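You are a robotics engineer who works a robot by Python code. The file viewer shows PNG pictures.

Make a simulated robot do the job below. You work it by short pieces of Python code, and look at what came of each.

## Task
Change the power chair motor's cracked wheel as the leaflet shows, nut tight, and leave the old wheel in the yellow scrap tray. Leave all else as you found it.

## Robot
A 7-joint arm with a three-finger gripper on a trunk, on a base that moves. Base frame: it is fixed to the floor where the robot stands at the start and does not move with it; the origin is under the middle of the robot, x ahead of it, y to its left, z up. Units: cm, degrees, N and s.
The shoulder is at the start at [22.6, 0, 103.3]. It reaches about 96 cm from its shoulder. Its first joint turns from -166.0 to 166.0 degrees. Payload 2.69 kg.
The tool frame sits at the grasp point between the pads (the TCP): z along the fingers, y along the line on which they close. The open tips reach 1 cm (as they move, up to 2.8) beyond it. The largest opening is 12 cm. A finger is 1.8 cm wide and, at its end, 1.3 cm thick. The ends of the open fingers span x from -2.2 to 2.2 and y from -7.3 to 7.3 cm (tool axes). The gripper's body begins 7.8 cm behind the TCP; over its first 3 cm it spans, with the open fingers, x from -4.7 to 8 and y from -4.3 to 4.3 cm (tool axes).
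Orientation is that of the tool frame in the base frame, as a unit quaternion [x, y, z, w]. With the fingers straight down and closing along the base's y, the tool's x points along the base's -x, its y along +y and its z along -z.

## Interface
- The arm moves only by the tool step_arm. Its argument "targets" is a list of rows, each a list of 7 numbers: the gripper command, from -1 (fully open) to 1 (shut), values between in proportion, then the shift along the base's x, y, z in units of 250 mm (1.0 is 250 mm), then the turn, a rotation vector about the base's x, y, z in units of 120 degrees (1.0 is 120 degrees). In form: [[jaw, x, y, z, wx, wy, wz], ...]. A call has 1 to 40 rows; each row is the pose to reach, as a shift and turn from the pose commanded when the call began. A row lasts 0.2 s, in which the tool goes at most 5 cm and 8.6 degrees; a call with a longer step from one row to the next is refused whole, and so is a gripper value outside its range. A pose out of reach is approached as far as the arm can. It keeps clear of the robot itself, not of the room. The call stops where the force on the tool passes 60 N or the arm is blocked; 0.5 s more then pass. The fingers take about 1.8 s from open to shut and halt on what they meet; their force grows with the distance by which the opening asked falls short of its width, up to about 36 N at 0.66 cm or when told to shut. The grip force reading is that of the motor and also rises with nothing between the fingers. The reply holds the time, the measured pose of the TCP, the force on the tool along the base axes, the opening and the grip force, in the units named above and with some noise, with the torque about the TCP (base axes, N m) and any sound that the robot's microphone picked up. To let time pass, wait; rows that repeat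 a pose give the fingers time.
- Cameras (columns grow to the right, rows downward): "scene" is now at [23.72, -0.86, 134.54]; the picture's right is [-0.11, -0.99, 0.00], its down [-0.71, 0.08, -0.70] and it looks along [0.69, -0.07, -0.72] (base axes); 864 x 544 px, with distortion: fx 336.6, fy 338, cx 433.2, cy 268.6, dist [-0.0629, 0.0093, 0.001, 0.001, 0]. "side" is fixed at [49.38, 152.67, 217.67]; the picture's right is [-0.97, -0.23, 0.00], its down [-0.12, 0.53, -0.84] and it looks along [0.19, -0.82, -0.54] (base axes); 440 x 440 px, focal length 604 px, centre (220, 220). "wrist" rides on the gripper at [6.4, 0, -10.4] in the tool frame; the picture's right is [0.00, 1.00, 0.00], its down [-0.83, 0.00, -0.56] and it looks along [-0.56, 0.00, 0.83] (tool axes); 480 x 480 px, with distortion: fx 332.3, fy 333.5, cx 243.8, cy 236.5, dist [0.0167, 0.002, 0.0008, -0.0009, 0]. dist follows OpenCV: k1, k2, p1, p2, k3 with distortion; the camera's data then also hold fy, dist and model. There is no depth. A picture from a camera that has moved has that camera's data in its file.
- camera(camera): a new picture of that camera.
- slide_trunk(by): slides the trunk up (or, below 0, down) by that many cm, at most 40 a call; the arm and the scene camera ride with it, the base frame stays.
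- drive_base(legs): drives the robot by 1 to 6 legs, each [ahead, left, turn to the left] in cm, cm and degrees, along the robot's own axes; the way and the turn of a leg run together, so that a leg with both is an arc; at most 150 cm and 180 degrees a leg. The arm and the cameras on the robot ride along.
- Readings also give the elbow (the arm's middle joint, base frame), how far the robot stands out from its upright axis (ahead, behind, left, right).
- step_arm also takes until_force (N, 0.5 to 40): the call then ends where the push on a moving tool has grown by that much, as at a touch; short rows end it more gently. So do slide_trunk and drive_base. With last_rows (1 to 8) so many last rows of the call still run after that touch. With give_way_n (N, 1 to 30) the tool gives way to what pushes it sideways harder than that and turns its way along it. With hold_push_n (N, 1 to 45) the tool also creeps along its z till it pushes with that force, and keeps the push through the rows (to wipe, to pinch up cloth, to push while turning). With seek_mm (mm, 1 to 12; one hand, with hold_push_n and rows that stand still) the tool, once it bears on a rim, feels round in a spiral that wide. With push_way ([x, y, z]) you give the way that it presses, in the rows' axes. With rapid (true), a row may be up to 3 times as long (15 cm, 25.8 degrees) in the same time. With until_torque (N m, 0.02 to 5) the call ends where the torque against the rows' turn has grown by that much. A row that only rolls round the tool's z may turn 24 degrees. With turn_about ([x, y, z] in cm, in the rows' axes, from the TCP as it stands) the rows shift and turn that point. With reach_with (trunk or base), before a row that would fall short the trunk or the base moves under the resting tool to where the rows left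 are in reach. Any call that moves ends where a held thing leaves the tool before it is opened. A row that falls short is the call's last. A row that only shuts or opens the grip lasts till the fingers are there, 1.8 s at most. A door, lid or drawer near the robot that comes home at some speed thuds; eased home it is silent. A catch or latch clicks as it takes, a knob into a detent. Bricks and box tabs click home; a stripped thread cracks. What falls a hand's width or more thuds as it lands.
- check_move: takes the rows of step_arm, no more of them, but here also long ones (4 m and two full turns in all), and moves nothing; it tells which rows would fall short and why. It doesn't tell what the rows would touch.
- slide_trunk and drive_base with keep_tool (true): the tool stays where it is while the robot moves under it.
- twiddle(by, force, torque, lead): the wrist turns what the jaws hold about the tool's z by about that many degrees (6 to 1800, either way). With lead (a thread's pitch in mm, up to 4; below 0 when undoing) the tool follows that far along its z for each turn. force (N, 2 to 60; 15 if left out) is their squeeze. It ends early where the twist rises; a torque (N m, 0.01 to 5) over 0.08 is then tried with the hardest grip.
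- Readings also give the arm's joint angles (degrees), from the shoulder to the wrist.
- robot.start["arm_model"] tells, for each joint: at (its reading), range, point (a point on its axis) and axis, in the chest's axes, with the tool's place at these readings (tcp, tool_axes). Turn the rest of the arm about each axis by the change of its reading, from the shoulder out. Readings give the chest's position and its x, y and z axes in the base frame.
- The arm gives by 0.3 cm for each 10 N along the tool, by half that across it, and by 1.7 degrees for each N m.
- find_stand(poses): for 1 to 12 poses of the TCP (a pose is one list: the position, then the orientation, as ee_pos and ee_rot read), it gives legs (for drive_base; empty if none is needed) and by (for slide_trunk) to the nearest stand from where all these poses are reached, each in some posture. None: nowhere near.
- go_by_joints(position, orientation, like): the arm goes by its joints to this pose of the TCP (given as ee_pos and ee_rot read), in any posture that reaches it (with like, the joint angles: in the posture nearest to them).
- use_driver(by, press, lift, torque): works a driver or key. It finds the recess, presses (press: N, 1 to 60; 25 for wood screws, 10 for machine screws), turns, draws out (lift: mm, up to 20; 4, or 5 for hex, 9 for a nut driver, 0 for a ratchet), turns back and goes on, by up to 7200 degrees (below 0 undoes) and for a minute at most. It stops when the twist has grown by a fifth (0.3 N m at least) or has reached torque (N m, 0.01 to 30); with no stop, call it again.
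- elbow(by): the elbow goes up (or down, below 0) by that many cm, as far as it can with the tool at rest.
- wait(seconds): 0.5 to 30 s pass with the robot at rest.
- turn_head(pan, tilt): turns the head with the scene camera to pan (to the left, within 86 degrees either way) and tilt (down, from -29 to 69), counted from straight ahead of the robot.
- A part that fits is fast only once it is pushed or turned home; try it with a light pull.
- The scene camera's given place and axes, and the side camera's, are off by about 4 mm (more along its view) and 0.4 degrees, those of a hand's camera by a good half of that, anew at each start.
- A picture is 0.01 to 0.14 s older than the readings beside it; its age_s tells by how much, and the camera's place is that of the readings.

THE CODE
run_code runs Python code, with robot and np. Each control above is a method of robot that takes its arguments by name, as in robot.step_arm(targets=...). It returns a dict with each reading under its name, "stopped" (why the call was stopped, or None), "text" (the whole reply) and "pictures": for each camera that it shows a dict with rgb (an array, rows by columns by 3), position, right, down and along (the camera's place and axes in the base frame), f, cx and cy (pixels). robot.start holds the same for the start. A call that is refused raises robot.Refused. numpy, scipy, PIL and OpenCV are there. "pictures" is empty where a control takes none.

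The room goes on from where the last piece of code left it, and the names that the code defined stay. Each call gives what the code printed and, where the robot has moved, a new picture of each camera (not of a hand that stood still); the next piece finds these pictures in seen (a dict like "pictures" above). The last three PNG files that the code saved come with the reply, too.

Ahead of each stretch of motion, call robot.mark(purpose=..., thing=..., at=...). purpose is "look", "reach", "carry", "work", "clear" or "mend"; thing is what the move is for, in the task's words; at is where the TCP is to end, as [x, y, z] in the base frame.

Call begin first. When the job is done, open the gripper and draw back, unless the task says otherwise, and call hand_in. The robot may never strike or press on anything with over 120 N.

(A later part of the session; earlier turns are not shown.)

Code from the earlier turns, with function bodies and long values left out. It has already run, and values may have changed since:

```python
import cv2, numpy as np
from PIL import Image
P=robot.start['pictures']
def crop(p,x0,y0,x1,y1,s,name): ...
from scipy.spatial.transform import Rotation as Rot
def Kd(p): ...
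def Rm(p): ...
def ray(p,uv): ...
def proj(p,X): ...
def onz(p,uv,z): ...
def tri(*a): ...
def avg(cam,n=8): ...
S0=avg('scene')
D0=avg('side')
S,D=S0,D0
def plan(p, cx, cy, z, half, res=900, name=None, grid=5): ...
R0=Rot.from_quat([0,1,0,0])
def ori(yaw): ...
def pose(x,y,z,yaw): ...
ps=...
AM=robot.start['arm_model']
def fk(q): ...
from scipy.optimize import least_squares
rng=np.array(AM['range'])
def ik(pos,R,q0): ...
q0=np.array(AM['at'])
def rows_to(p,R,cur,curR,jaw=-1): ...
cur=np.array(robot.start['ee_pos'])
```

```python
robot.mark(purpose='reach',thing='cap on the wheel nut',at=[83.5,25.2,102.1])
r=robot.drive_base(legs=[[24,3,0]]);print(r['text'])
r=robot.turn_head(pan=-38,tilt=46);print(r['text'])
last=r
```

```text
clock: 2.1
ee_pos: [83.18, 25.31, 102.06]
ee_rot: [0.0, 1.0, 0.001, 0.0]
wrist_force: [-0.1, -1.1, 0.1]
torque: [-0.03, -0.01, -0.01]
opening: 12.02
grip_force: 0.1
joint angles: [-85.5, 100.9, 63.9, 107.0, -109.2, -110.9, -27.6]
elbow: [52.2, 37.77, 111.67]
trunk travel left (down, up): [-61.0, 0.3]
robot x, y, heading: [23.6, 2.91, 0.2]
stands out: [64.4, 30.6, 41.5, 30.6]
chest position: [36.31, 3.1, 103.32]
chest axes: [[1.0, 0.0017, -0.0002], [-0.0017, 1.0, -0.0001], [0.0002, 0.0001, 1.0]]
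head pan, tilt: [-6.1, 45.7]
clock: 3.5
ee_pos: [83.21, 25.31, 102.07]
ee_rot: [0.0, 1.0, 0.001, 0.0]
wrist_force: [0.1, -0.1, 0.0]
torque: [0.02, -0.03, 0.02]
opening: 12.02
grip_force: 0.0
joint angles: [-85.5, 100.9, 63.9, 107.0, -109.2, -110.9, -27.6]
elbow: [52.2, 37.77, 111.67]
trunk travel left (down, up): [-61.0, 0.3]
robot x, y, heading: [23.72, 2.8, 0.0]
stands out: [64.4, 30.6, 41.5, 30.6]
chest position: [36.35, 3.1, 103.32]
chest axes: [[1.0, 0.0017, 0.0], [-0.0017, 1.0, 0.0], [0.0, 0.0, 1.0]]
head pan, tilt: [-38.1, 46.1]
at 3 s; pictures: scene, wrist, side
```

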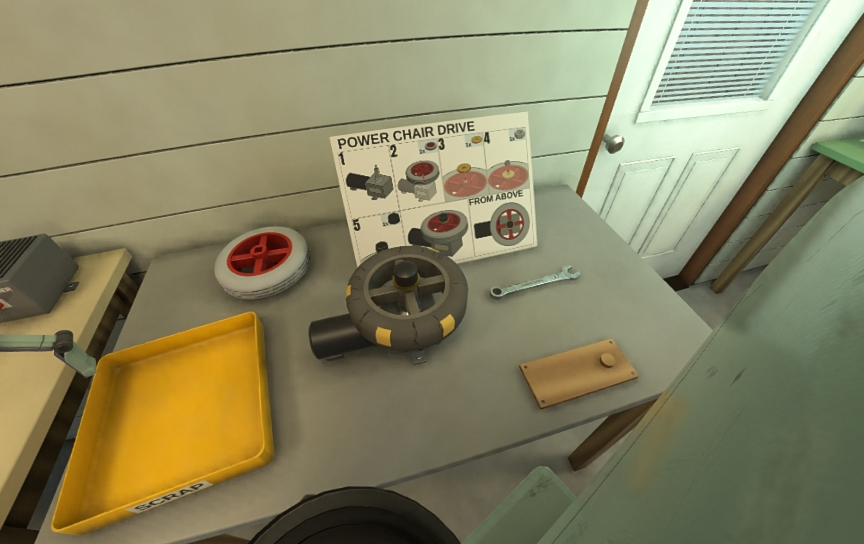

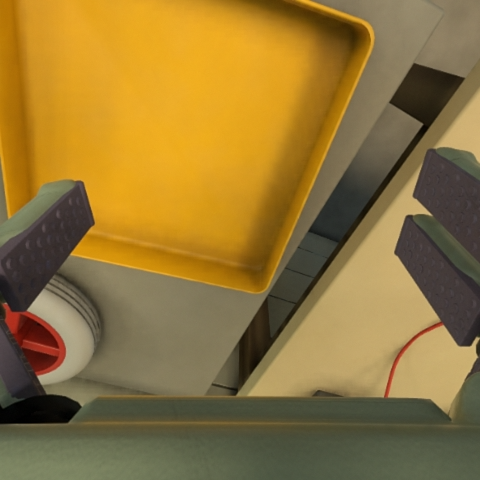

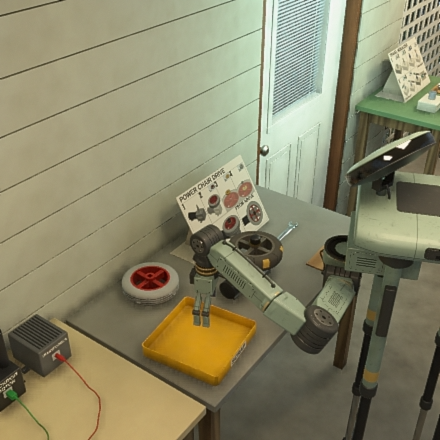

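```python
S1=avg('scene');W0=avg('wrist',4)
crop(S1,325,105,545,275,5,'a.png')
crop(S1,340,235,480,370,8,'b.png')
crop(S1,480,255,645,415,7,'c.png')
print(proj(S1,[[77.58,-21.1,96.83],[73.92,-40.71,80.7],[50.39,-44.75,81.06],[111.73,-4.87,85.74]]))
```

```text
[[404.86 265.71]
 [496.28 288.29]
 [605.64 355.11]
 [258.8  245.99]]
at 3 s; pictures: a.png, b.png, c.png
```

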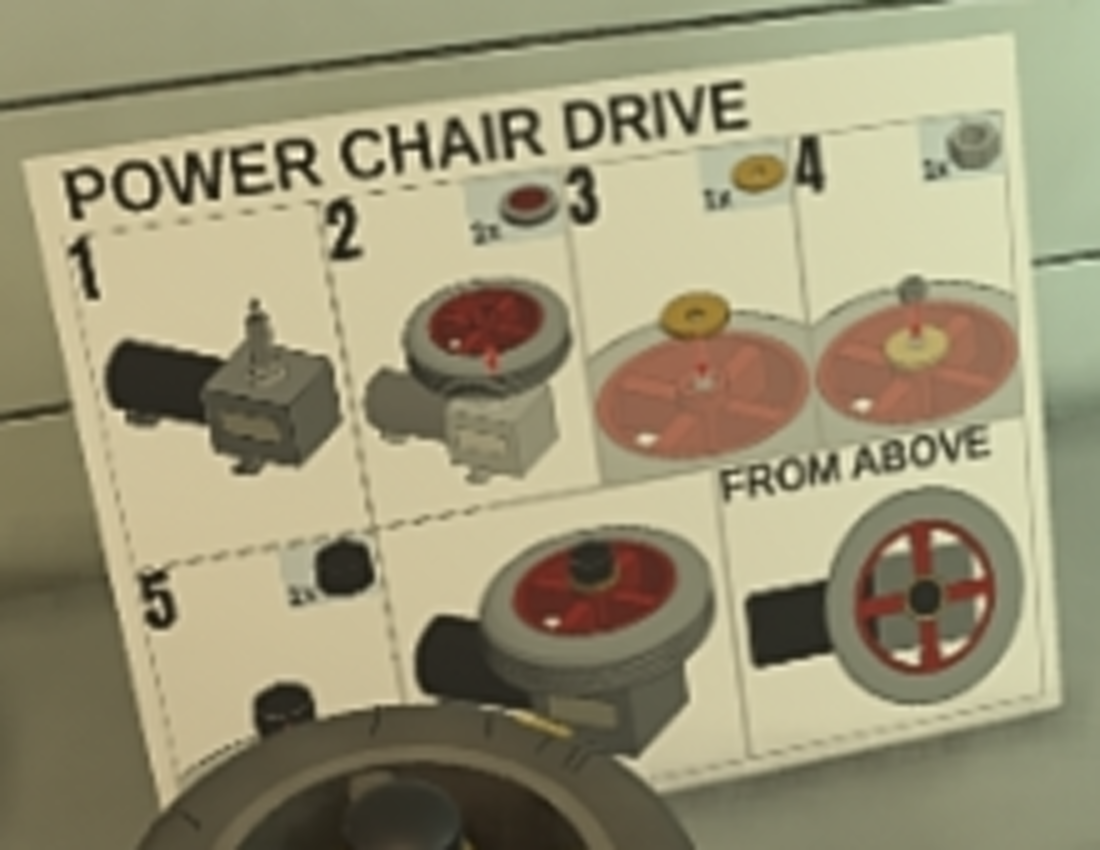

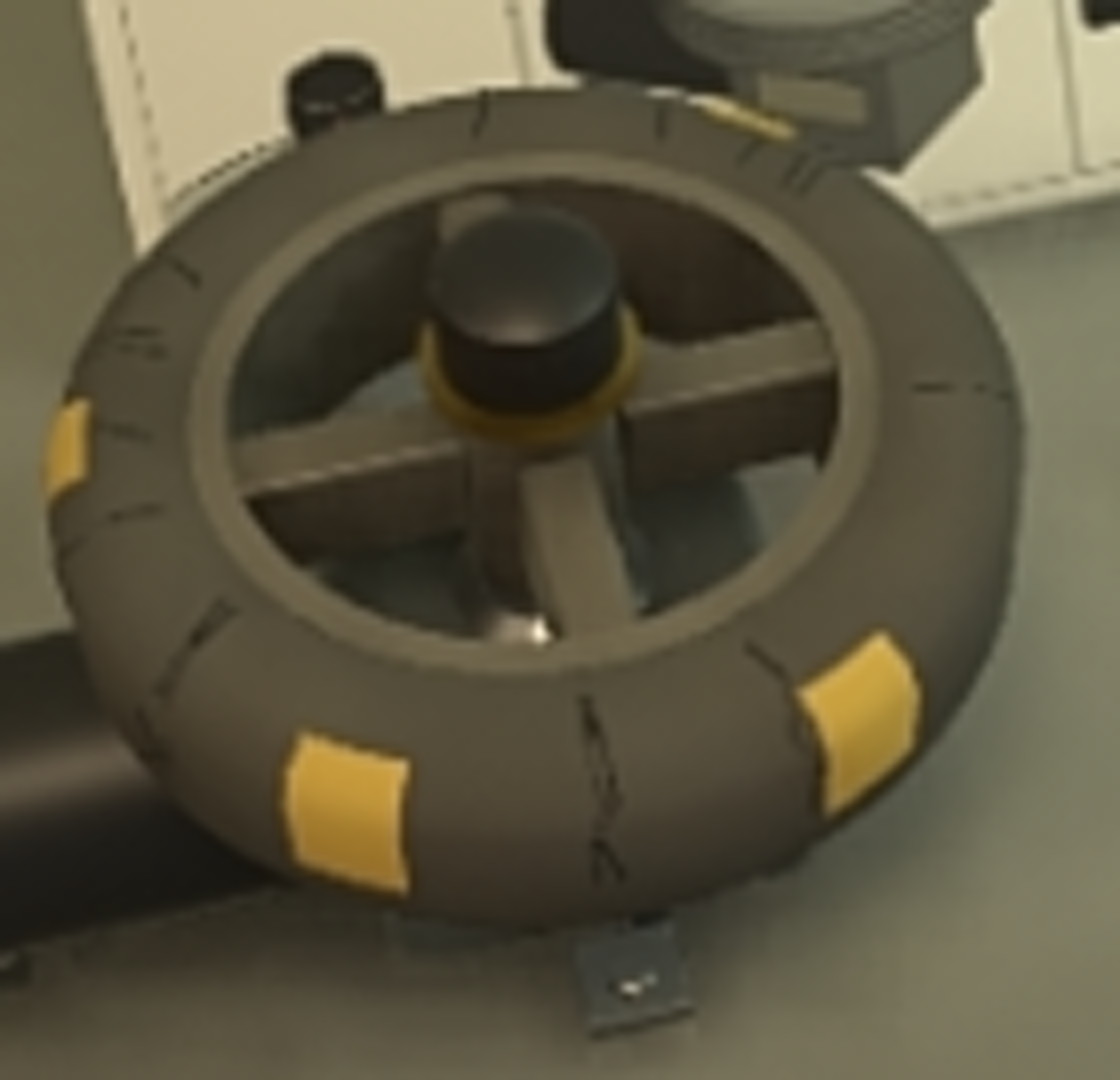

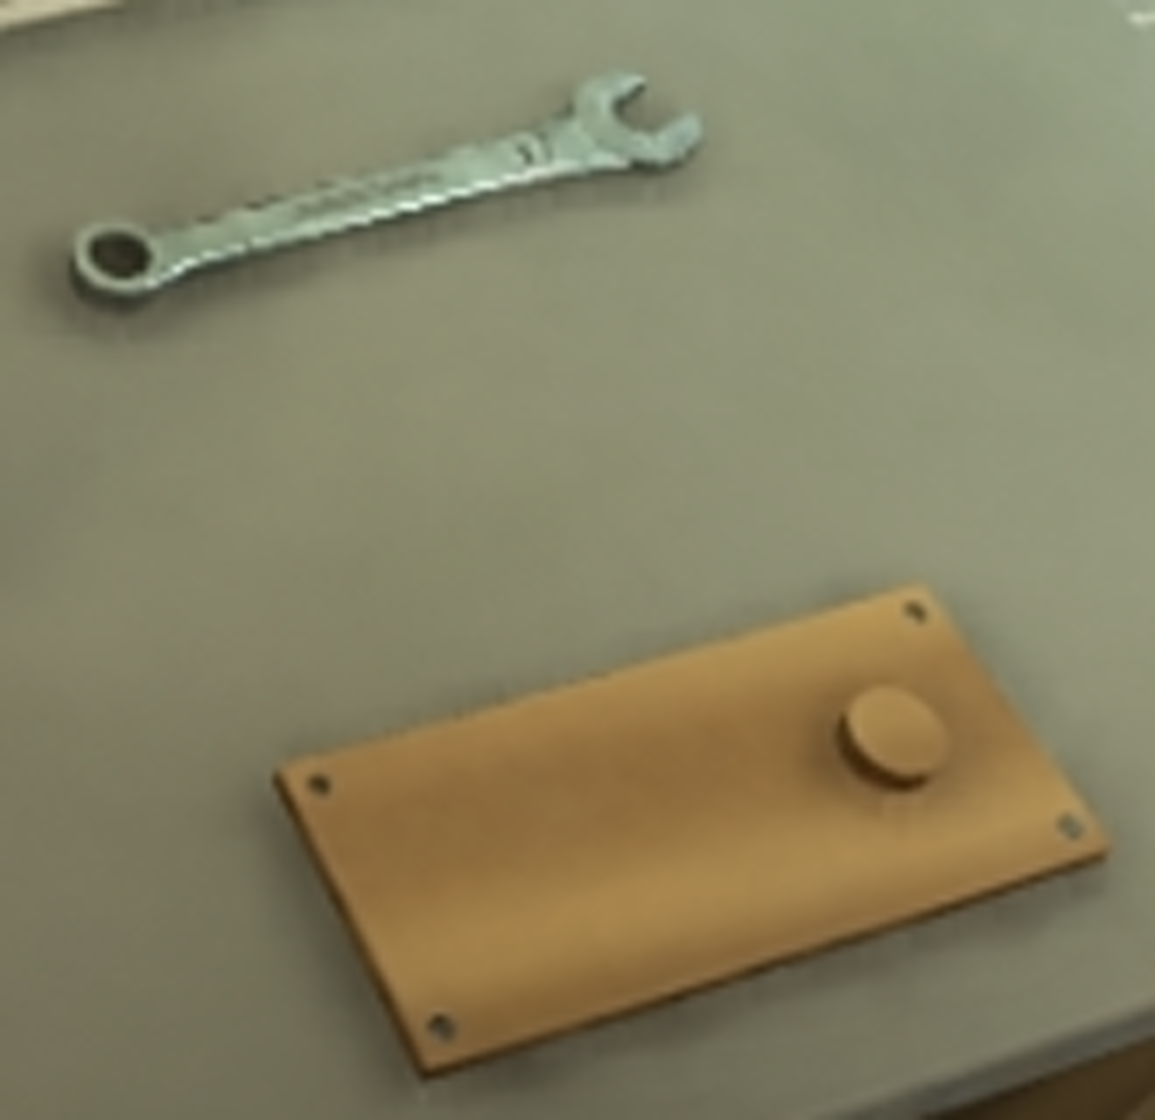

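```python
def c1(u,v): return (480+u/7,255+v/7)
def b0(u,v): return (370+u/4,140+v/4)
for n,a,b in [('screw1',b0(819,731),c1(320,784)),('screw2',b0(1196,812),c1(914,611)),('screw3',b0(818,843),c1(442,1026)),('screw4',b0(1222,934),c1(1070,826)),('boss',b0(1144,845),c1(897,733)),('ring',(560+205/9,240+215/9),c1(117,255)),
  ('captop',(440+533/8,175+205/8),(340+525/8,235+275/8)),('foot',(440+420/8,175+835/8),(340+635/8,235+982/8)),('leafBR',(470+876/5,85+812/5),(325+1063/5,105+706/5)),('leafTL',(470+123/5,85+57/5),(325+22/5,105+158/5))]:
    print(n,tri((S0,a),(S1,b)))
plan(S1,70.5,-50,79.8,13,1040,'a.png',2)
plan(S1,77.5,-21,96,4,800,'b.png',1)
plan(S1,77.5,-21,92.5,11,880,'c.png',2)
```

```text
screw1 (array([ 57.77, -31.57,  81.65]), [0.18300547125419173, 0.18300547125420627])
screw2 (array([ 51.24, -47.44,  81.77]), [0.16930080899579558, 0.16930080899580993])
screw3 (array([ 51.94, -29.15,  81.68]), [0.1633904434202734, 0.16339044342027825])
screw4 (array([ 45.36, -44.96,  81.9 ]), [0.1537812556742929, 0.15378125567430867])
boss (array([ 49.46, -43.19,  82.73]), [0.17622185101460047, 0.17622185101460872])
ring (array([ 72.75, -39.63,  81.78]), [0.19449954188355983, 0.19449954188356858])
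captop (array([ 76.5 , -20.64,  97.31]), [0.12404841924391911, 0.12404841924392124])
foot (array([ 70.4 , -18.29,  81.75]), [0.22497785312775986, 0.22497785312774948])
leafBR (array([ 76.74, -57.45,  81.5 ]), [0.2423759895381882, 0.2423759895381777])
leafTL (array([106.91, -24.5 , 106.39]), [0.10439008187428472, 0.10439008187428689])
at 3 s; pictures: a.png, b.png, c.png
```

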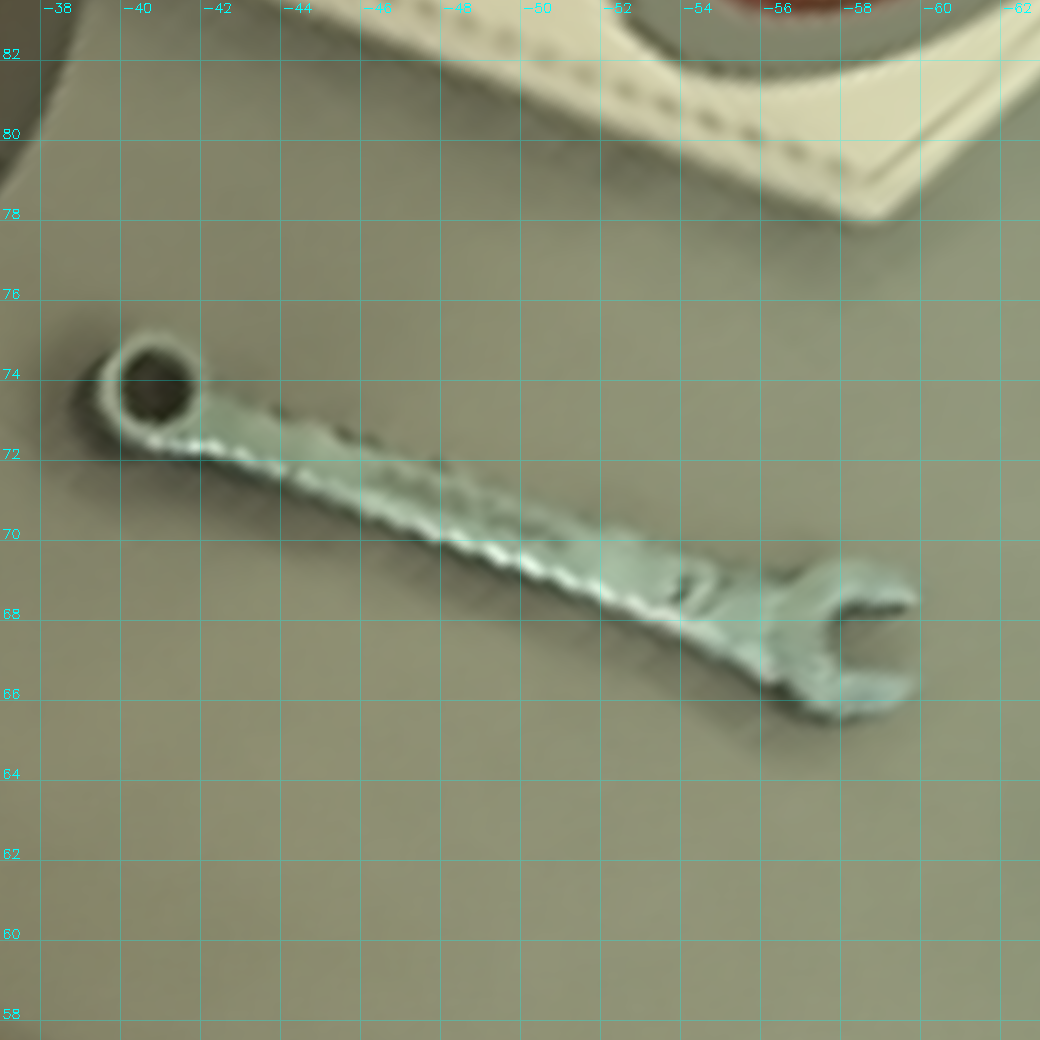

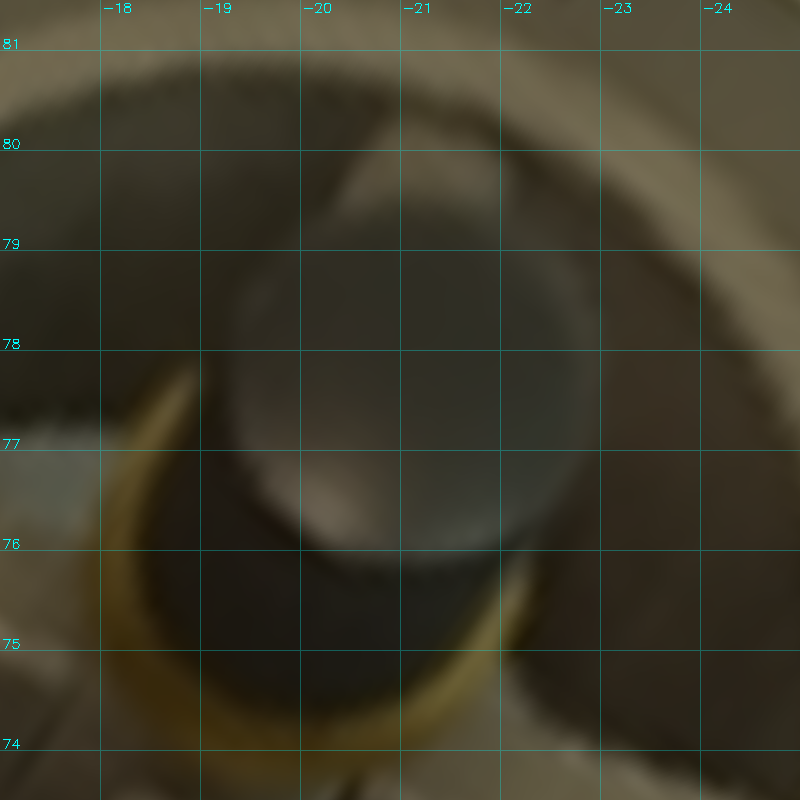

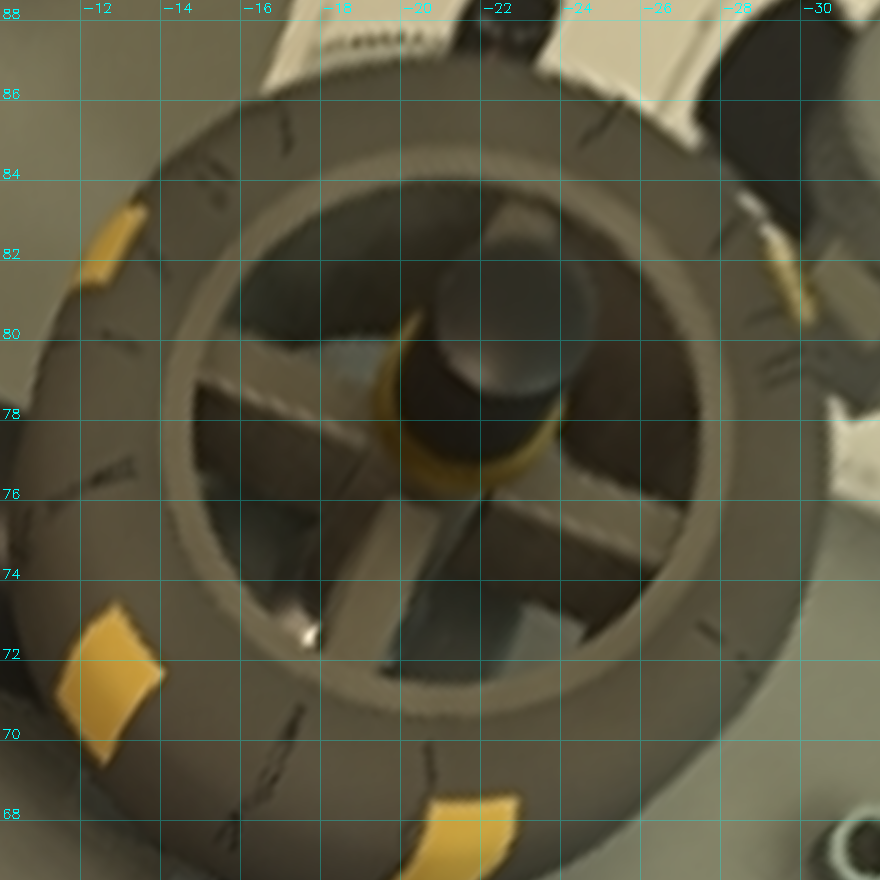

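```python
from scipy.spatial.transform import Slerp
st={'p':np.array(last['ee_pos']),'R':Rot.from_quat(last['ee_rot']),'w':12.0}
def jaw(w): return float(np.clip(1-w/6.0,-1,1))
def yawof(R):
    m=R.as_matrix(); return np.degrees(np.arctan2(-m[1,0],-m[0,0]))
def brief(r):
    R=Rot.from_quat(r['ee_rot'])
    skip=('ee_pos','ee_rot','wrist_force','torque','opening','grip_force','joint angles','elbow','trunk travel','robot x','stands out','chest','head pan','clock')
    ex=[l for l in r['text'].split('\n') if not l.startswith(skip)]
    print('t',r['clock'],'p',r['ee_pos'],'yaw %.1f'%yawof(R),'zax',R.as_matrix()[:2,2].round(3).tolist(),'F',r['wrist_force'],'T',r['torque'],'open',r['opening'],'gf',r['grip_force'],'q',r['joint angles'],ex)
def sync(r):
    st['p']=np.array(r['ee_pos']);st['R']=Rot.from_quat(r['ee_rot'])
def mkrows(poses):
    return [[jaw(w)]+list((np.array(p)-st['p'])/25)+list((R*st['R'].inv()).as_rotvec(degrees=True)/120) for p,R,w in poses]
def send(poses,quiet=False,**kw):
    global last
    r=robot.step_arm(targets=mkrows(poses),**kw);last=r
    if r['stopped']: sync(r); print('STOP',r['stopped'])
    else: st['p']=np.array(poses[-1][0],float);st['R']=poses[-1][1]
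    st['w']=poses[-1][2]
    if not quiet: brief(r)
    return r
def path(pts,R=None,w=None,step=3.5,rstep=7,blend=3,rspan=(0,1),wspan=(0,1)):
    pts=[st['p']]+[np.array(p,float) for p in pts]
    R=st['R'] if R is None else (ori(R) if np.isscalar(R) else R); w=st['w'] if w is None else w
    dense=[pts[0]]
    for i in range(1,len(pts)-1):
        a,b,c=pts[i-1],pts[i],pts[i+1];la,lc=np.linalg.norm(b-a),np.linalg.norm(c-b)
        p0=b+(a-b)*min(blend,la/2)/la;p1=b+(c-b)*min(blend,lc/2)/lc
        for t in np.linspace(0,1,12): dense.append((1-t)**2*p0+2*t*(1-t)*b+t*t*p1)
    dense.append(pts[-1]);dense=np.array(dense)
    s=np.r_[0,np.cumsum(np.linalg.norm(np.diff(dense,axis=0),axis=1)+1e-9)];L=s[-1]
    rv=(R*st['R'].inv()).as_rotvec();ang=np.degrees(np.linalg.norm(rv))
    n=max(L/step,ang/rstep/(rspan[1]-rspan[0]),1)
    n=int(np.ceil(n))
    if n>=3: v=np.r_[.35,.7,np.ones(n-2),.7,.35]
    else: v=np.ones(n)
    out=[]
    for f in np.cumsum(v)/v.sum():
        p=np.array([np.interp(f*L,s,dense[:,k]) for k in range(3)])
        fr=np.clip((f-rspan[0])/(rspan[1]-rspan[0]),0,1);fw=np.clip((f-wspan[0])/(wspan[1]-wspan[0]),0,1)
        out.append((p,Rot.from_rotvec(rv*fr)*st['R'],st['w']+(w-st['w'])*fw))
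    return out
def chk(poses): print(len(poses),robot.check_move(targets=mkrows(poses))['text'])
def grip(w,n=1,**kw): return send([(st['p'],st['R'],w)]*n,**kw)
def shot(cam,n=6):
    p=avg(cam,n);p['ee']=np.array(last['ee_pos']);p['eR']=Rot.from_quat(last['ee_rot']);p['cam']=cam;p['open']=last['opening'];return p
ps=path([[77.2,-21,101.2]],-67,6.5);chk(ps)
robot.mark(purpose='reach',thing='cap on the wheel nut',at=[77.2,-21,101.2])
r=send(ps)
W1=shot('wrist');S2=shot('scene')
crop(W1,0,0,480,480,2,'a.png');crop(S2,330,160,480,370,5,'b.png')
```

```text
16 every row is in reach
t 7.1 p [77.17, -20.98, 101.14] yaw -67.0 zax [0.001, 0.004] F [-0.7, 0.3, 0.5] T [0.07, -0.01, -0.01] open 6.64 gf 0.1 q [-25.8, 111.6, 68.9, 115.3, -118.7, -98.5, -28.6] ["joints allow a turn about the tool's z of: [200.0, -150.0]"]
at 7 s; pictures: scene, wrist, side, a.png, b.png
```

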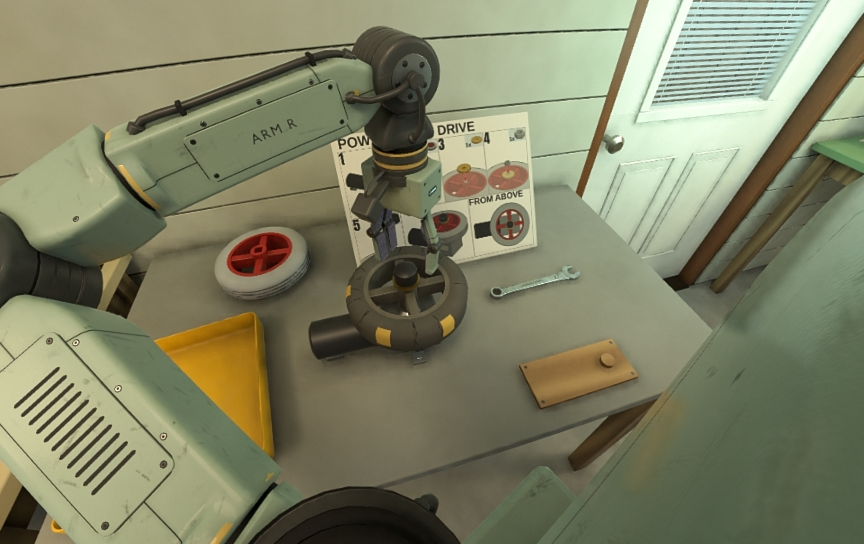

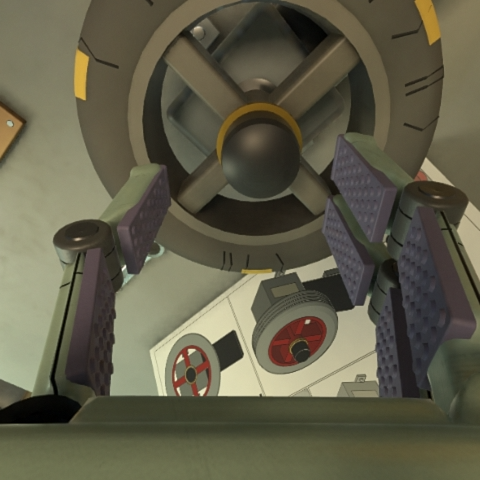

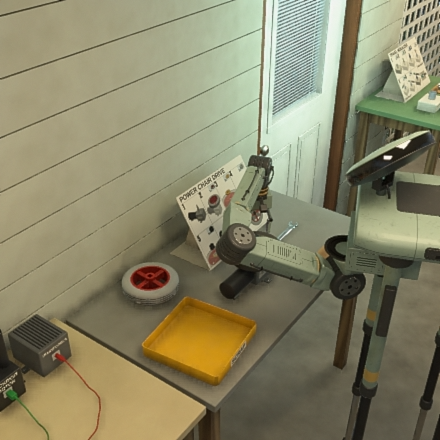

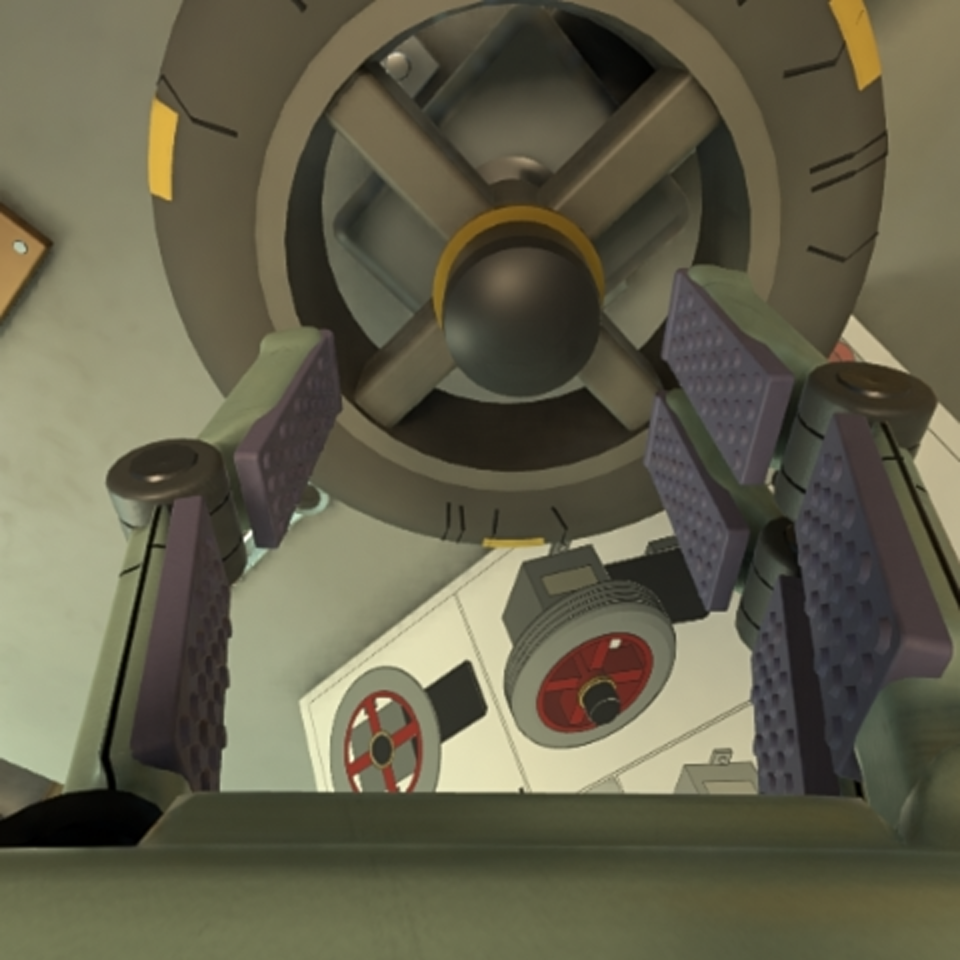

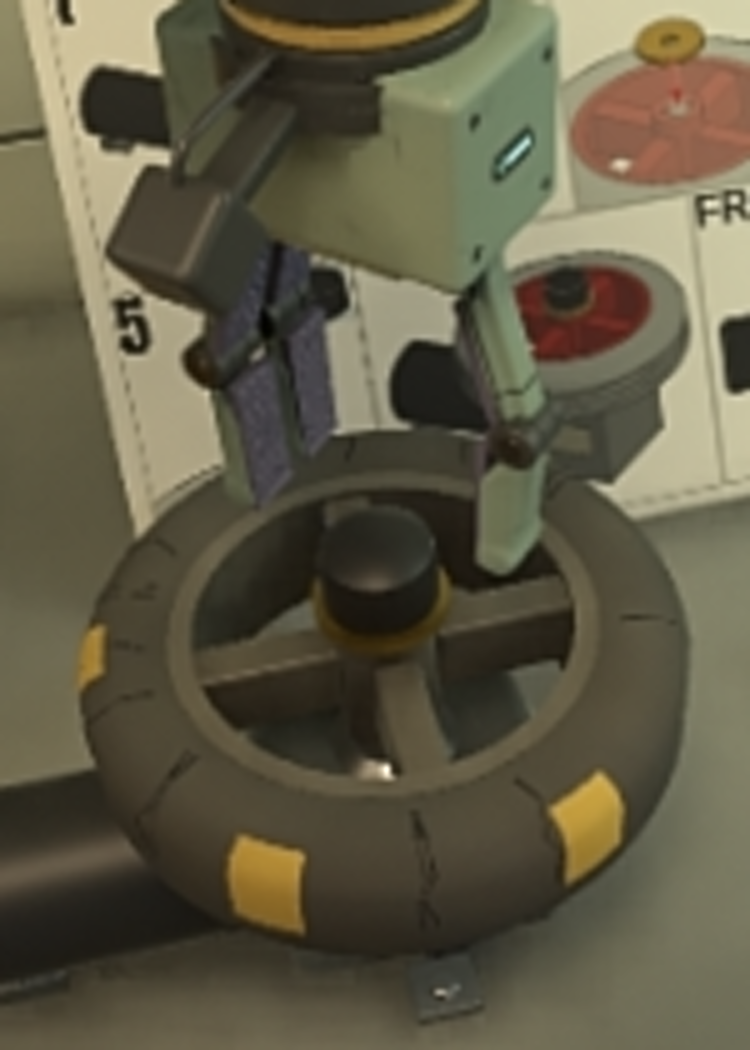

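```python
from scipy.ndimage import map_coordinates, gaussian_filter1d
def edgepts(p,c,z,rad,band,angs,ch=None,sign=0):
    im=p['rgb'].astype(float)
    g=im.mean(2) if ch is None else im@np.array(ch,float)
    out=[];rr=np.linspace(rad-band,rad+band,61)
    for a in np.radians(angs):
        X=np.stack([c[0]+rr*np.cos(a),c[1]+rr*np.sin(a),np.full(61,z)],1);uv=proj(p,X)
        if uv.min()<1 or uv[:,0].max()>im.shape[1]-2 or uv[:,1].max()>im.shape[0]-2: continue
        v=map_coordinates(g,[uv[:,1],uv[:,0]],order=1);d=gaussian_filter1d(v,2.5,order=1,mode='nearest')
        d=np.abs(d) if sign==0 else d*sign
        k=np.argmax(d)
        if 2<k<58: out.append(X[k])
    return np.array(out)
def fitc(p,c,z,rad,band=.3,angs=None,ch=None,sign=0,it=2):
    angs=np.arange(0,360,4) if angs is None else angs
    x=np.array([c[0],c[1],rad],float)
    for i in range(it):
        E=edgepts(p,x[:2],z,x[2],band if i==0 else band*.6,angs,ch,sign)
        f=lambda x:np.hypot(E[:,0]-x[0],E[:,1]-x[1])-x[2]
        x=least_squares(f,x,loss='soft_l1',f_scale=.05).x
        s=least_squares(f,x,loss='cauchy',f_scale=.02);x=s.x
    print('circle',x.round(3).tolist(),'z',z,'n',len(E),'med',np.median(np.abs(s.fun)).round(3))
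    return np.array([x[0],x[1],z]),x[2]
plan(W1,77.5,-21,92.5,11,880,'a.png',2)
def tile(items,name,s=8,h=20):
    ims=[]
    for p,(u,v) in items:
        u,v=int(round(u)),int(round(v));a=np.pad(p['rgb'],((h,h),(h,h),(0,0)))[v:v+2*h,u:u+2*h].astype(float)
        a=np.clip((a-a.min())/(np.percentile(a,99)-a.min()),0,1)**.8*255
        c=cv2.resize(a.astype(np.uint8),None,fx=s,fy=s,interpolation=cv2.INTER_CUBIC)
        m=int(h*s+s/2);cv2.circle(c,(m,m),2,(255,0,0),-1);cv2.putText(c,'%d,%d'%(u,v),(2,14),0,.5,(0,255,255),1);ims.append(c)
    while len(ims)%3: ims.append(ims[0]*0)
    Image.fromarray(np.vstack([np.hstack(ims[i:i+3]) for i in range(0,len(ims),3)])).save(name)
tile([(W0,(82,181)),(W0,(94,223)),(W0,(429,149)),(W0,(413,195)),(W0,(407,215)),(W0,(395,252))],'b.png')
tile([(W1,(166,166)),(W1,(170,202)),(W1,(338,135)),(W1,(331,177)),(W1,(328,197)),(W1,(322,231))],'c.png')
print({k:v for k,v in W1.items() if k!='rgb'})
```

```text
{'position': array([ 74.53, -15.04, 111.55]), 'right': array([0.92, 0.4 , 0.  ]), 'down': array([ 0.33, -0.76,  0.56]), 'along': array([ 0.22, -0.51, -0.83]), 'f': 332.3, 'cx': 243.8, 'cy': 236.5, 'fy': 333.5, 'dist': array([ 0.02,  0.  ,  0.  , -0.  ,  0.  ]), 'model': 'radial', 'age_s': 0.101, 'ee': array([ 77.17, -20.98, 101.14]), 'eR': Rotation.from_matrix(array([[-0.39,  0.92,  0.  ],
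                            [ 0.92,  0.39,  0.  ],
                            [ 0.  ,  0.  , -1.  ]])), 'cam': 'wrist', 'open': 6.64}
at 7 s; pictures: a.png, b.png, c.png
```

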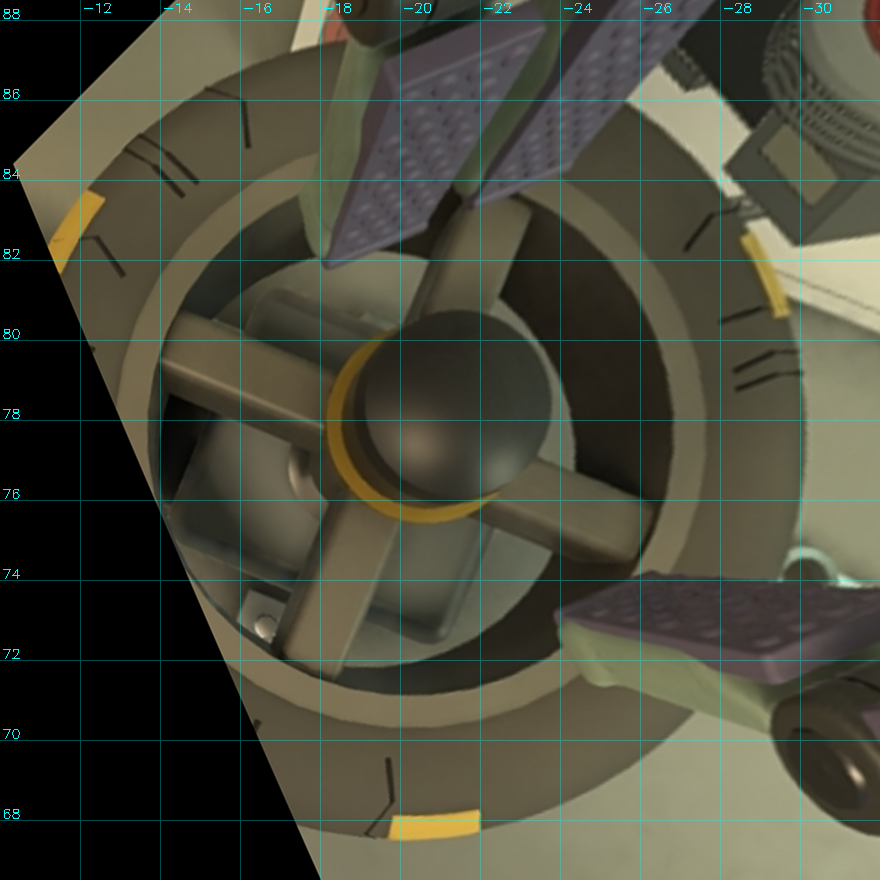

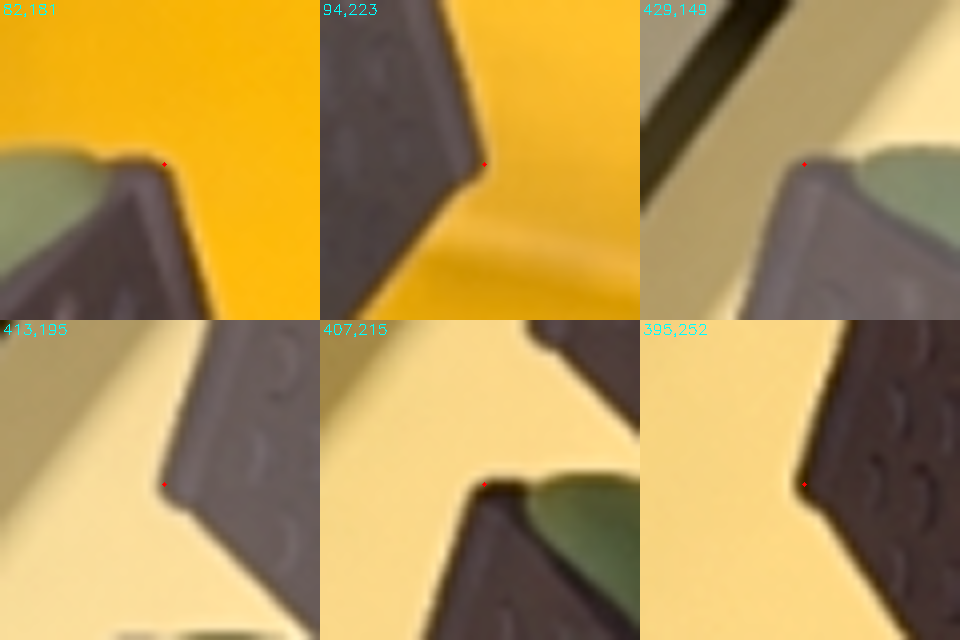

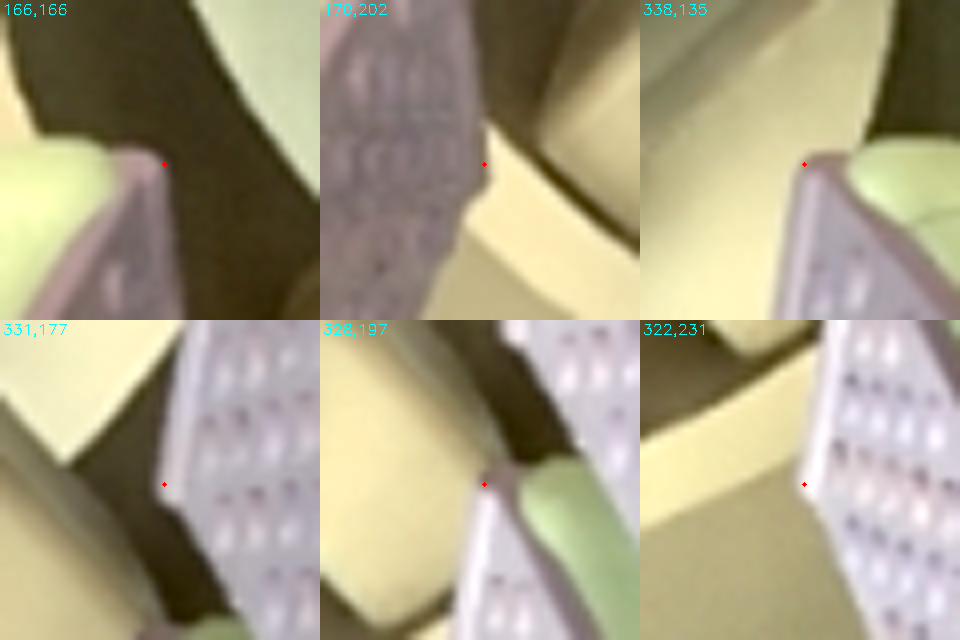

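```python
for p in (S0,S1): p['cam']='scene'
D0['cam']='side';W0['cam']='wrist';W0['ee']=np.array([83.21,25.31,102.07]);W0['eR']=Rot.from_quat([0,1,.001,0])
WT=dict(W0);WT.update(position=np.array([6.4,0,-10.4]),right=[0,1,0],down=[-.831,0,-.5563],along=[-.5563,0,.831])
for p in (W0,W1):
    print(p['eR'].inv().apply(p['position']-p['ee']),(p['eR'].inv().as_matrix()@Rm(p)).T.round(4).tolist())
OBS=[]  # (pic, name, uv, sigma)
def ob(p,n,uv,s=.6): OBS.append((p,n,np.array(uv,float),s))
h=np.array([.5,.5])
def d0(u,v): return np.array((110+u/4,140+v/4))
for n,a,b in [('screw1',b0(819,731),c1(320,784)),('screw2',b0(1196,812),c1(914,611)),('screw3',b0(818,843),c1(442,1026)),('screw4',b0(1222,934),c1(1070,826)),('boss',b0(1144,845),c1(897,733)),('ring0',(560+205/9,240+215/9),c1(117,255)),
  ('foot',(440+420/8,175+835/8),(340+635/8,235+982/8)),('leafBR',(470+876/5,85+812/5),(325+1063/5,105+706/5)),('leafTL',(470+123/5,85+57/5),(325+22/5,105+158/5)),('leafTR',(470+1055/5,85+160/5),(325+1013/5,105+33/5))]:
    ob(S0,n,a-h);ob(S1,n,b-h)
for n,a in [('boss',d0(895,424)),('foot',d0(632,558)),('leafTL',d0(264,228)),('leafTR',d0(523,61)),('leafBR',d0(636,319))]: ob(D0,n,a)
ob(W1,'screw1',(9.5,123));ob(W1,'foot',(198,32),1.5);ob(W1,'leafBR',(149,348.5),1)
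CIRC=[] # (pic, axis name, level name, edge pixels)
def obc(p,ax,n,c,rad,s=.7):
    a=np.radians(np.arange(0,360,60));CIRC.append((p,ax,n,proj(p,np.stack([c[0]+rad*np.cos(a),c[1]+rad*np.sin(a),np.full(6,c[2])],1)),s))
obc(S0,'ax','rimin',*fitc(S0,(77.9,-21.3),93,6.3,.4,np.arange(20,320,4),sign=1))
obc(S1,'ax','rimin',*fitc(S1,(77.7,-21.2),92.5,6.35,.4,sign=1))
obc(W1,'ax','rimin',*fitc(W1,(77.7,-20.3),92.5,6.55,.3,sign=1))
obc(W1,'ax','rimout',*fitc(W1,(77.7,-20.3),92.5,7.35,.3,sign=-1))
obc(S1,'ax','rimout',*fitc(S1,(77.7,-21.2),92.5,7.1,.4,sign=-1))
obc(S0,'ax','rimout',*fitc(S0,(77.9,-21.3),93,7.1,.4,np.arange(20,320,4),sign=-1))
FING=[(12.02,'tip12',[(82.3,180.3),(94.8,224),(427.5,148.3),(412.3,196.3),(406,214.5),(393.5,253.3)]),(6.64,'tip66',[(165.8,164.3),(170.7,204.5),(337.6,133.8),(330.3,178.5),(327.6,195),(321.4,232.3)])]
V={'ax':np.array([77.5,-20.7]),'rimin':np.array([93,6.3]),'rimout':np.array([93,7.1]),'tip12':np.array([1.]),'tip66':np.array([2.3])}
for c in('scene','side','wrist'): V[c]=np.zeros(7)
PRI={'scene':[.3,.3,.5,.35,.35,.35,.003],'side':[.3,.3,.5,.35,.35,.35,.003],'wrist':[.17,.17,.25,.25,.25,.25,.003]}
def cal(p,V_=None):
    if p.get('cal'): p=p['raw']
    e=(V_ or V)[p['cam']];R=Rm(p);q=dict(p);q['position']=np.array(p['position'])+R@e[:3]
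    R=R@Rot.from_rotvec(e[3:6],degrees=True).as_matrix();q['right'],q['down'],q['along']=R.T
    q['f']=p['f']*(1+e[6]);q['fy']=p.get('fy',p['f'])*(1+e[6]);q['cal']=True;q['raw']=p;return q
EXTRA=[lambda W:[(W['tip12'][0]-1.0)/.06]]
def ba():
    for n in set(o[1] for o in OBS):
        if n not in V: V[n]=tri(*[(cal(o[0]),o[2]) for o in OBS if o[1]==n])[0]
    keys=list(V);ix=np.cumsum([0]+[len(V[k]) for k in keys])
    def un(x): return {k:x[ix[i]:ix[i+1]] for i,k in enumerate(keys)}
    def f(x):
        W=un(x);res=[];cache={}
        def C(p):
            if id(p) not in cache: cache[id(p)]=cal(p,W)
            return cache[id(p)]
        for p,n,uv,s in OBS: res+=list((proj(C(p),W[n])[0]-uv)/s)
        for p,ax,n,uvs,s in CIRC:
            q=C(p)
            for uv in uvs:
                X=onz(q,uv,W[n][0]);res.append((np.linalg.norm(X[:2]-W[ax][:2])-W[n][1])/np.linalg.norm(X-q['position'])*q['f']/s)
        for w,n,uvs in FING:
            X=[[x_,y_*w/2,W[n][0]] for x_,y_ in((.9,-1),(-.9,-1),(2.2,1),(.4,1),(-.4,1),(-2.2,1))]
            res+=list((proj(C(WT),X)-np.array(uvs)).ravel()/1.2)
        for c in PRI: res+=list(W[c]/PRI[c])
        for e in EXTRA: res+=list(e(W))
        return np.array(res)
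    s=least_squares(f,np.concatenate([V[k] for k in keys]),loss='soft_l1',f_scale=2)
    V.update(un(s.x));sd=un(np.sqrt(np.diag(np.linalg.pinv(s.jac.T@s.jac))))
    for k in keys: print(k,V[k].round(3).tolist(),sd[k])
    print('rms',np.sqrt(np.mean(s.fun**2)),'max',np.abs(s.fun).max());return s
WT['position']=np.mean([p['eR'].inv().apply(p['position']-p['ee']) for p in (W0,W1)],0)
WT['right'],WT['down'],WT['along']=np.mean([(p['eR'].inv().as_matrix()@Rm(p)).T for p in (W0,W1)],0)
s=ba();print(s.fun.round(1))
```

```text
[  6.44   0.05 -10.47] [[0.006, 1.0, 0.0011], [-0.831, 0.0056, -0.5563], [-0.5563, 0.0024, 0.831]]
[  6.54  -0.09 -10.38] [[0.0052, 1.0, 0.0008], [-0.8297, 0.0047, -0.5582], [-0.5582, 0.0022, 0.8297]]
circle [77.91, -21.274, 6.281] z 93 n 75 med 0.046
circle [77.717, -21.159, 6.353] z 92.5 n 89 med 0.023
circle [77.696, -20.249, 6.575] z 92.5 n 82 med 0.01
circle [77.701, -20.259, 7.38] z 92.5 n 70 med 0.012
circle [77.722, -21.176, 7.14] z 92.5 n 90 med 0.032
circle [77.923, -21.265, 7.081] z 93 n 75 med 0.034
ax [77.515, -20.538] [0.04 0.04]
rimin [93.23, 6.204] [0.12 0.03]
rimout [93.241, 6.962] [0.12 0.04]
tip12 [0.985] [0.06]
tip66 [2.537] [0.08]
scene [-0.213, 0.073, 0.466, 0.116, -0.259, 0.295, 0.001] [0.17 0.17 0.22 0.15 0.16 0.12 0.  ]
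side [-0.005, 0.074, -0.005, -0.125, 0.013, -0.265, -0.0] [0.29 0.29 0.48 0.08 0.08 0.26 0.  ]
wrist [-0.184, 0.209, 0.565, -0.118, -0.087, -0.161, 0.0] [0.06 0.06 0.07 0.18 0.21 0.13 0.  ]
screw3 [52.754, -28.998, 80.739] [0.15 0.19 0.4 ]
screw4 [46.123, -44.978, 80.809] [0.12 0.27 0.38]
leafTL [107.263, -24.197, 106.344] [0.35 0.19 0.21]
screw1 [58.654, -31.466, 80.706] [0.09 0.1  0.19]
boss [50.25, -43.185, 81.691] [0.12 0.26 0.35]
screw2 [52.062, -47.47, 80.711] [0.15 0.32 0.42]
ring0 [73.74, -39.542, 80.933] [0.38 0.39 0.56]
leafBR [77.915, -57.693, 80.356] [0.18 0.33 0.31]
leafTR [91.605, -62.669, 106.421] [0.36 0.46 0.25]
foot [71.719, -18.199, 80.456] [0.1  0.09 0.22]
rms 0.3927488034842706 max 2.2588104555496082
[ 0.1  0.1  0.1 -0.3 -0.1  0.   0.1 -0.1  0.  -0.  -0.   0.  -0.   0.
  0.  -0.  -0.2  0.1  0.1 -0.1 -0.1  0.   0.  -0.  -0.1  0.7 -0.1 -0.8
 -0.3  0.5 -0.  -0.2  0.6 -0.9 -0.1  0.3 -0.  -0.1 -0.1  0.4 -0.2 -0.2
 -0.1  0.  -0.   1.2  0.1 -0.8  0.2 -0.1  0.  -0.1 -0.2 -0.2  0.   0.3
 -0.  -0.1 -0.3  0.  -0.1 -0.3  0.2 -0.1 -0.2  0.1 -0.1 -0.  -0.1  0.2
  0.2 -0.  -0.  -0.  -0.1 -0.1 -0.1 -0.1  0.1  0.1  0.3 -0.1 -0.2  0.2
  0.1  0.1  0.2  0.2 -0.   0.3  0.1 -0.3  0.   0.4 -0.1 -0.4  0.1 -0.1
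 -0.2 -0.2 -0.   0.3  0.2 -0.4  0.1  0.6  0.4  0.4 -0.2 -0.  -0.2 -0.3
 -0.3  0.6 -0.1 -0.6 -0.7  0.2  0.9  0.3 -0.7  0.8  0.2 -0.   0.2 -0.
 -0.4  0.  -0.8 -0.  -1.1  1.2  2.3 -0.5 -0.3 -0.6  0.1 -0.2]
at 7 s; pictures: none, as the robot has not moved
```

```python
for i in range(4):
    rr=robot.camera(camera='wrist');p=rr['pictures']['wrist'];print(p['position'],p['along'].tolist(),p['right'].tolist(),list(rr.keys()) if i==0 else '')
def overlay(p,curves,box,s,name,gam=.75):
    x0,y0,x1,y1=box
    a=(np.clip(p['rgb'][y0:y1,x0:x1]/255.,0,1)**gam*255).astype(np.uint8)
    c=cv2.resize(a,None,fx=s,fy=s,interpolation=cv2.INTER_CUBIC)
    cols=[(255,0,0),(0,255,255),(0,255,0),(255,0,255),(255,255,0),(0,100,255)]
    for i,X in enumerate(curves):
        uv=(proj(p,X)-[x0,y0]+.5)*s-.5
        for u,v in uv: cv2.circle(c,(int(round(u)),int(round(v))),1,cols[i%6],-1)
    Image.fromarray(c).save(name)
def circ(c,z,r,n=48):
    a=np.linspace(0,2*np.pi,n,endpoint=False);return np.stack([c[0]+r*np.cos(a),c[1]+r*np.sin(a),np.full(n,z)],1)
AX=V['ax'].copy()
cs=[circ(AX,94.4,2.2),circ(AX,94.4,1.8),circ(AX,96.6,1.8)]
overlay(cal(W1),cs,(200,85,320,215),8,'a.png');overlay(cal(S1),cs,(380,250,430,300),18,'b.png');overlay(cal(S0),cs,(485,185,530,228),20,'c.png')
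```

```text
[ 74.53 -15.04 111.55] [0.2206, -0.5092, -0.8319] [0.9185, 0.3955, 0.0015] ['stopped', 'text', 'taken', 'pictures']
[ 74.53 -15.04 111.55] [0.2206, -0.5092, -0.8319] [0.9185, 0.3955, 0.0015] 
[ 74.53 -15.04 111.55] [0.2206, -0.5092, -0.8319] [0.9185, 0.3955, 0.0015] 
[ 74.53 -15.04 111.55] [0.2206, -0.5092, -0.8319] [0.9185, 0.3955, 0.0015]
at 7 s; pictures: a.png, b.png, c.png
```

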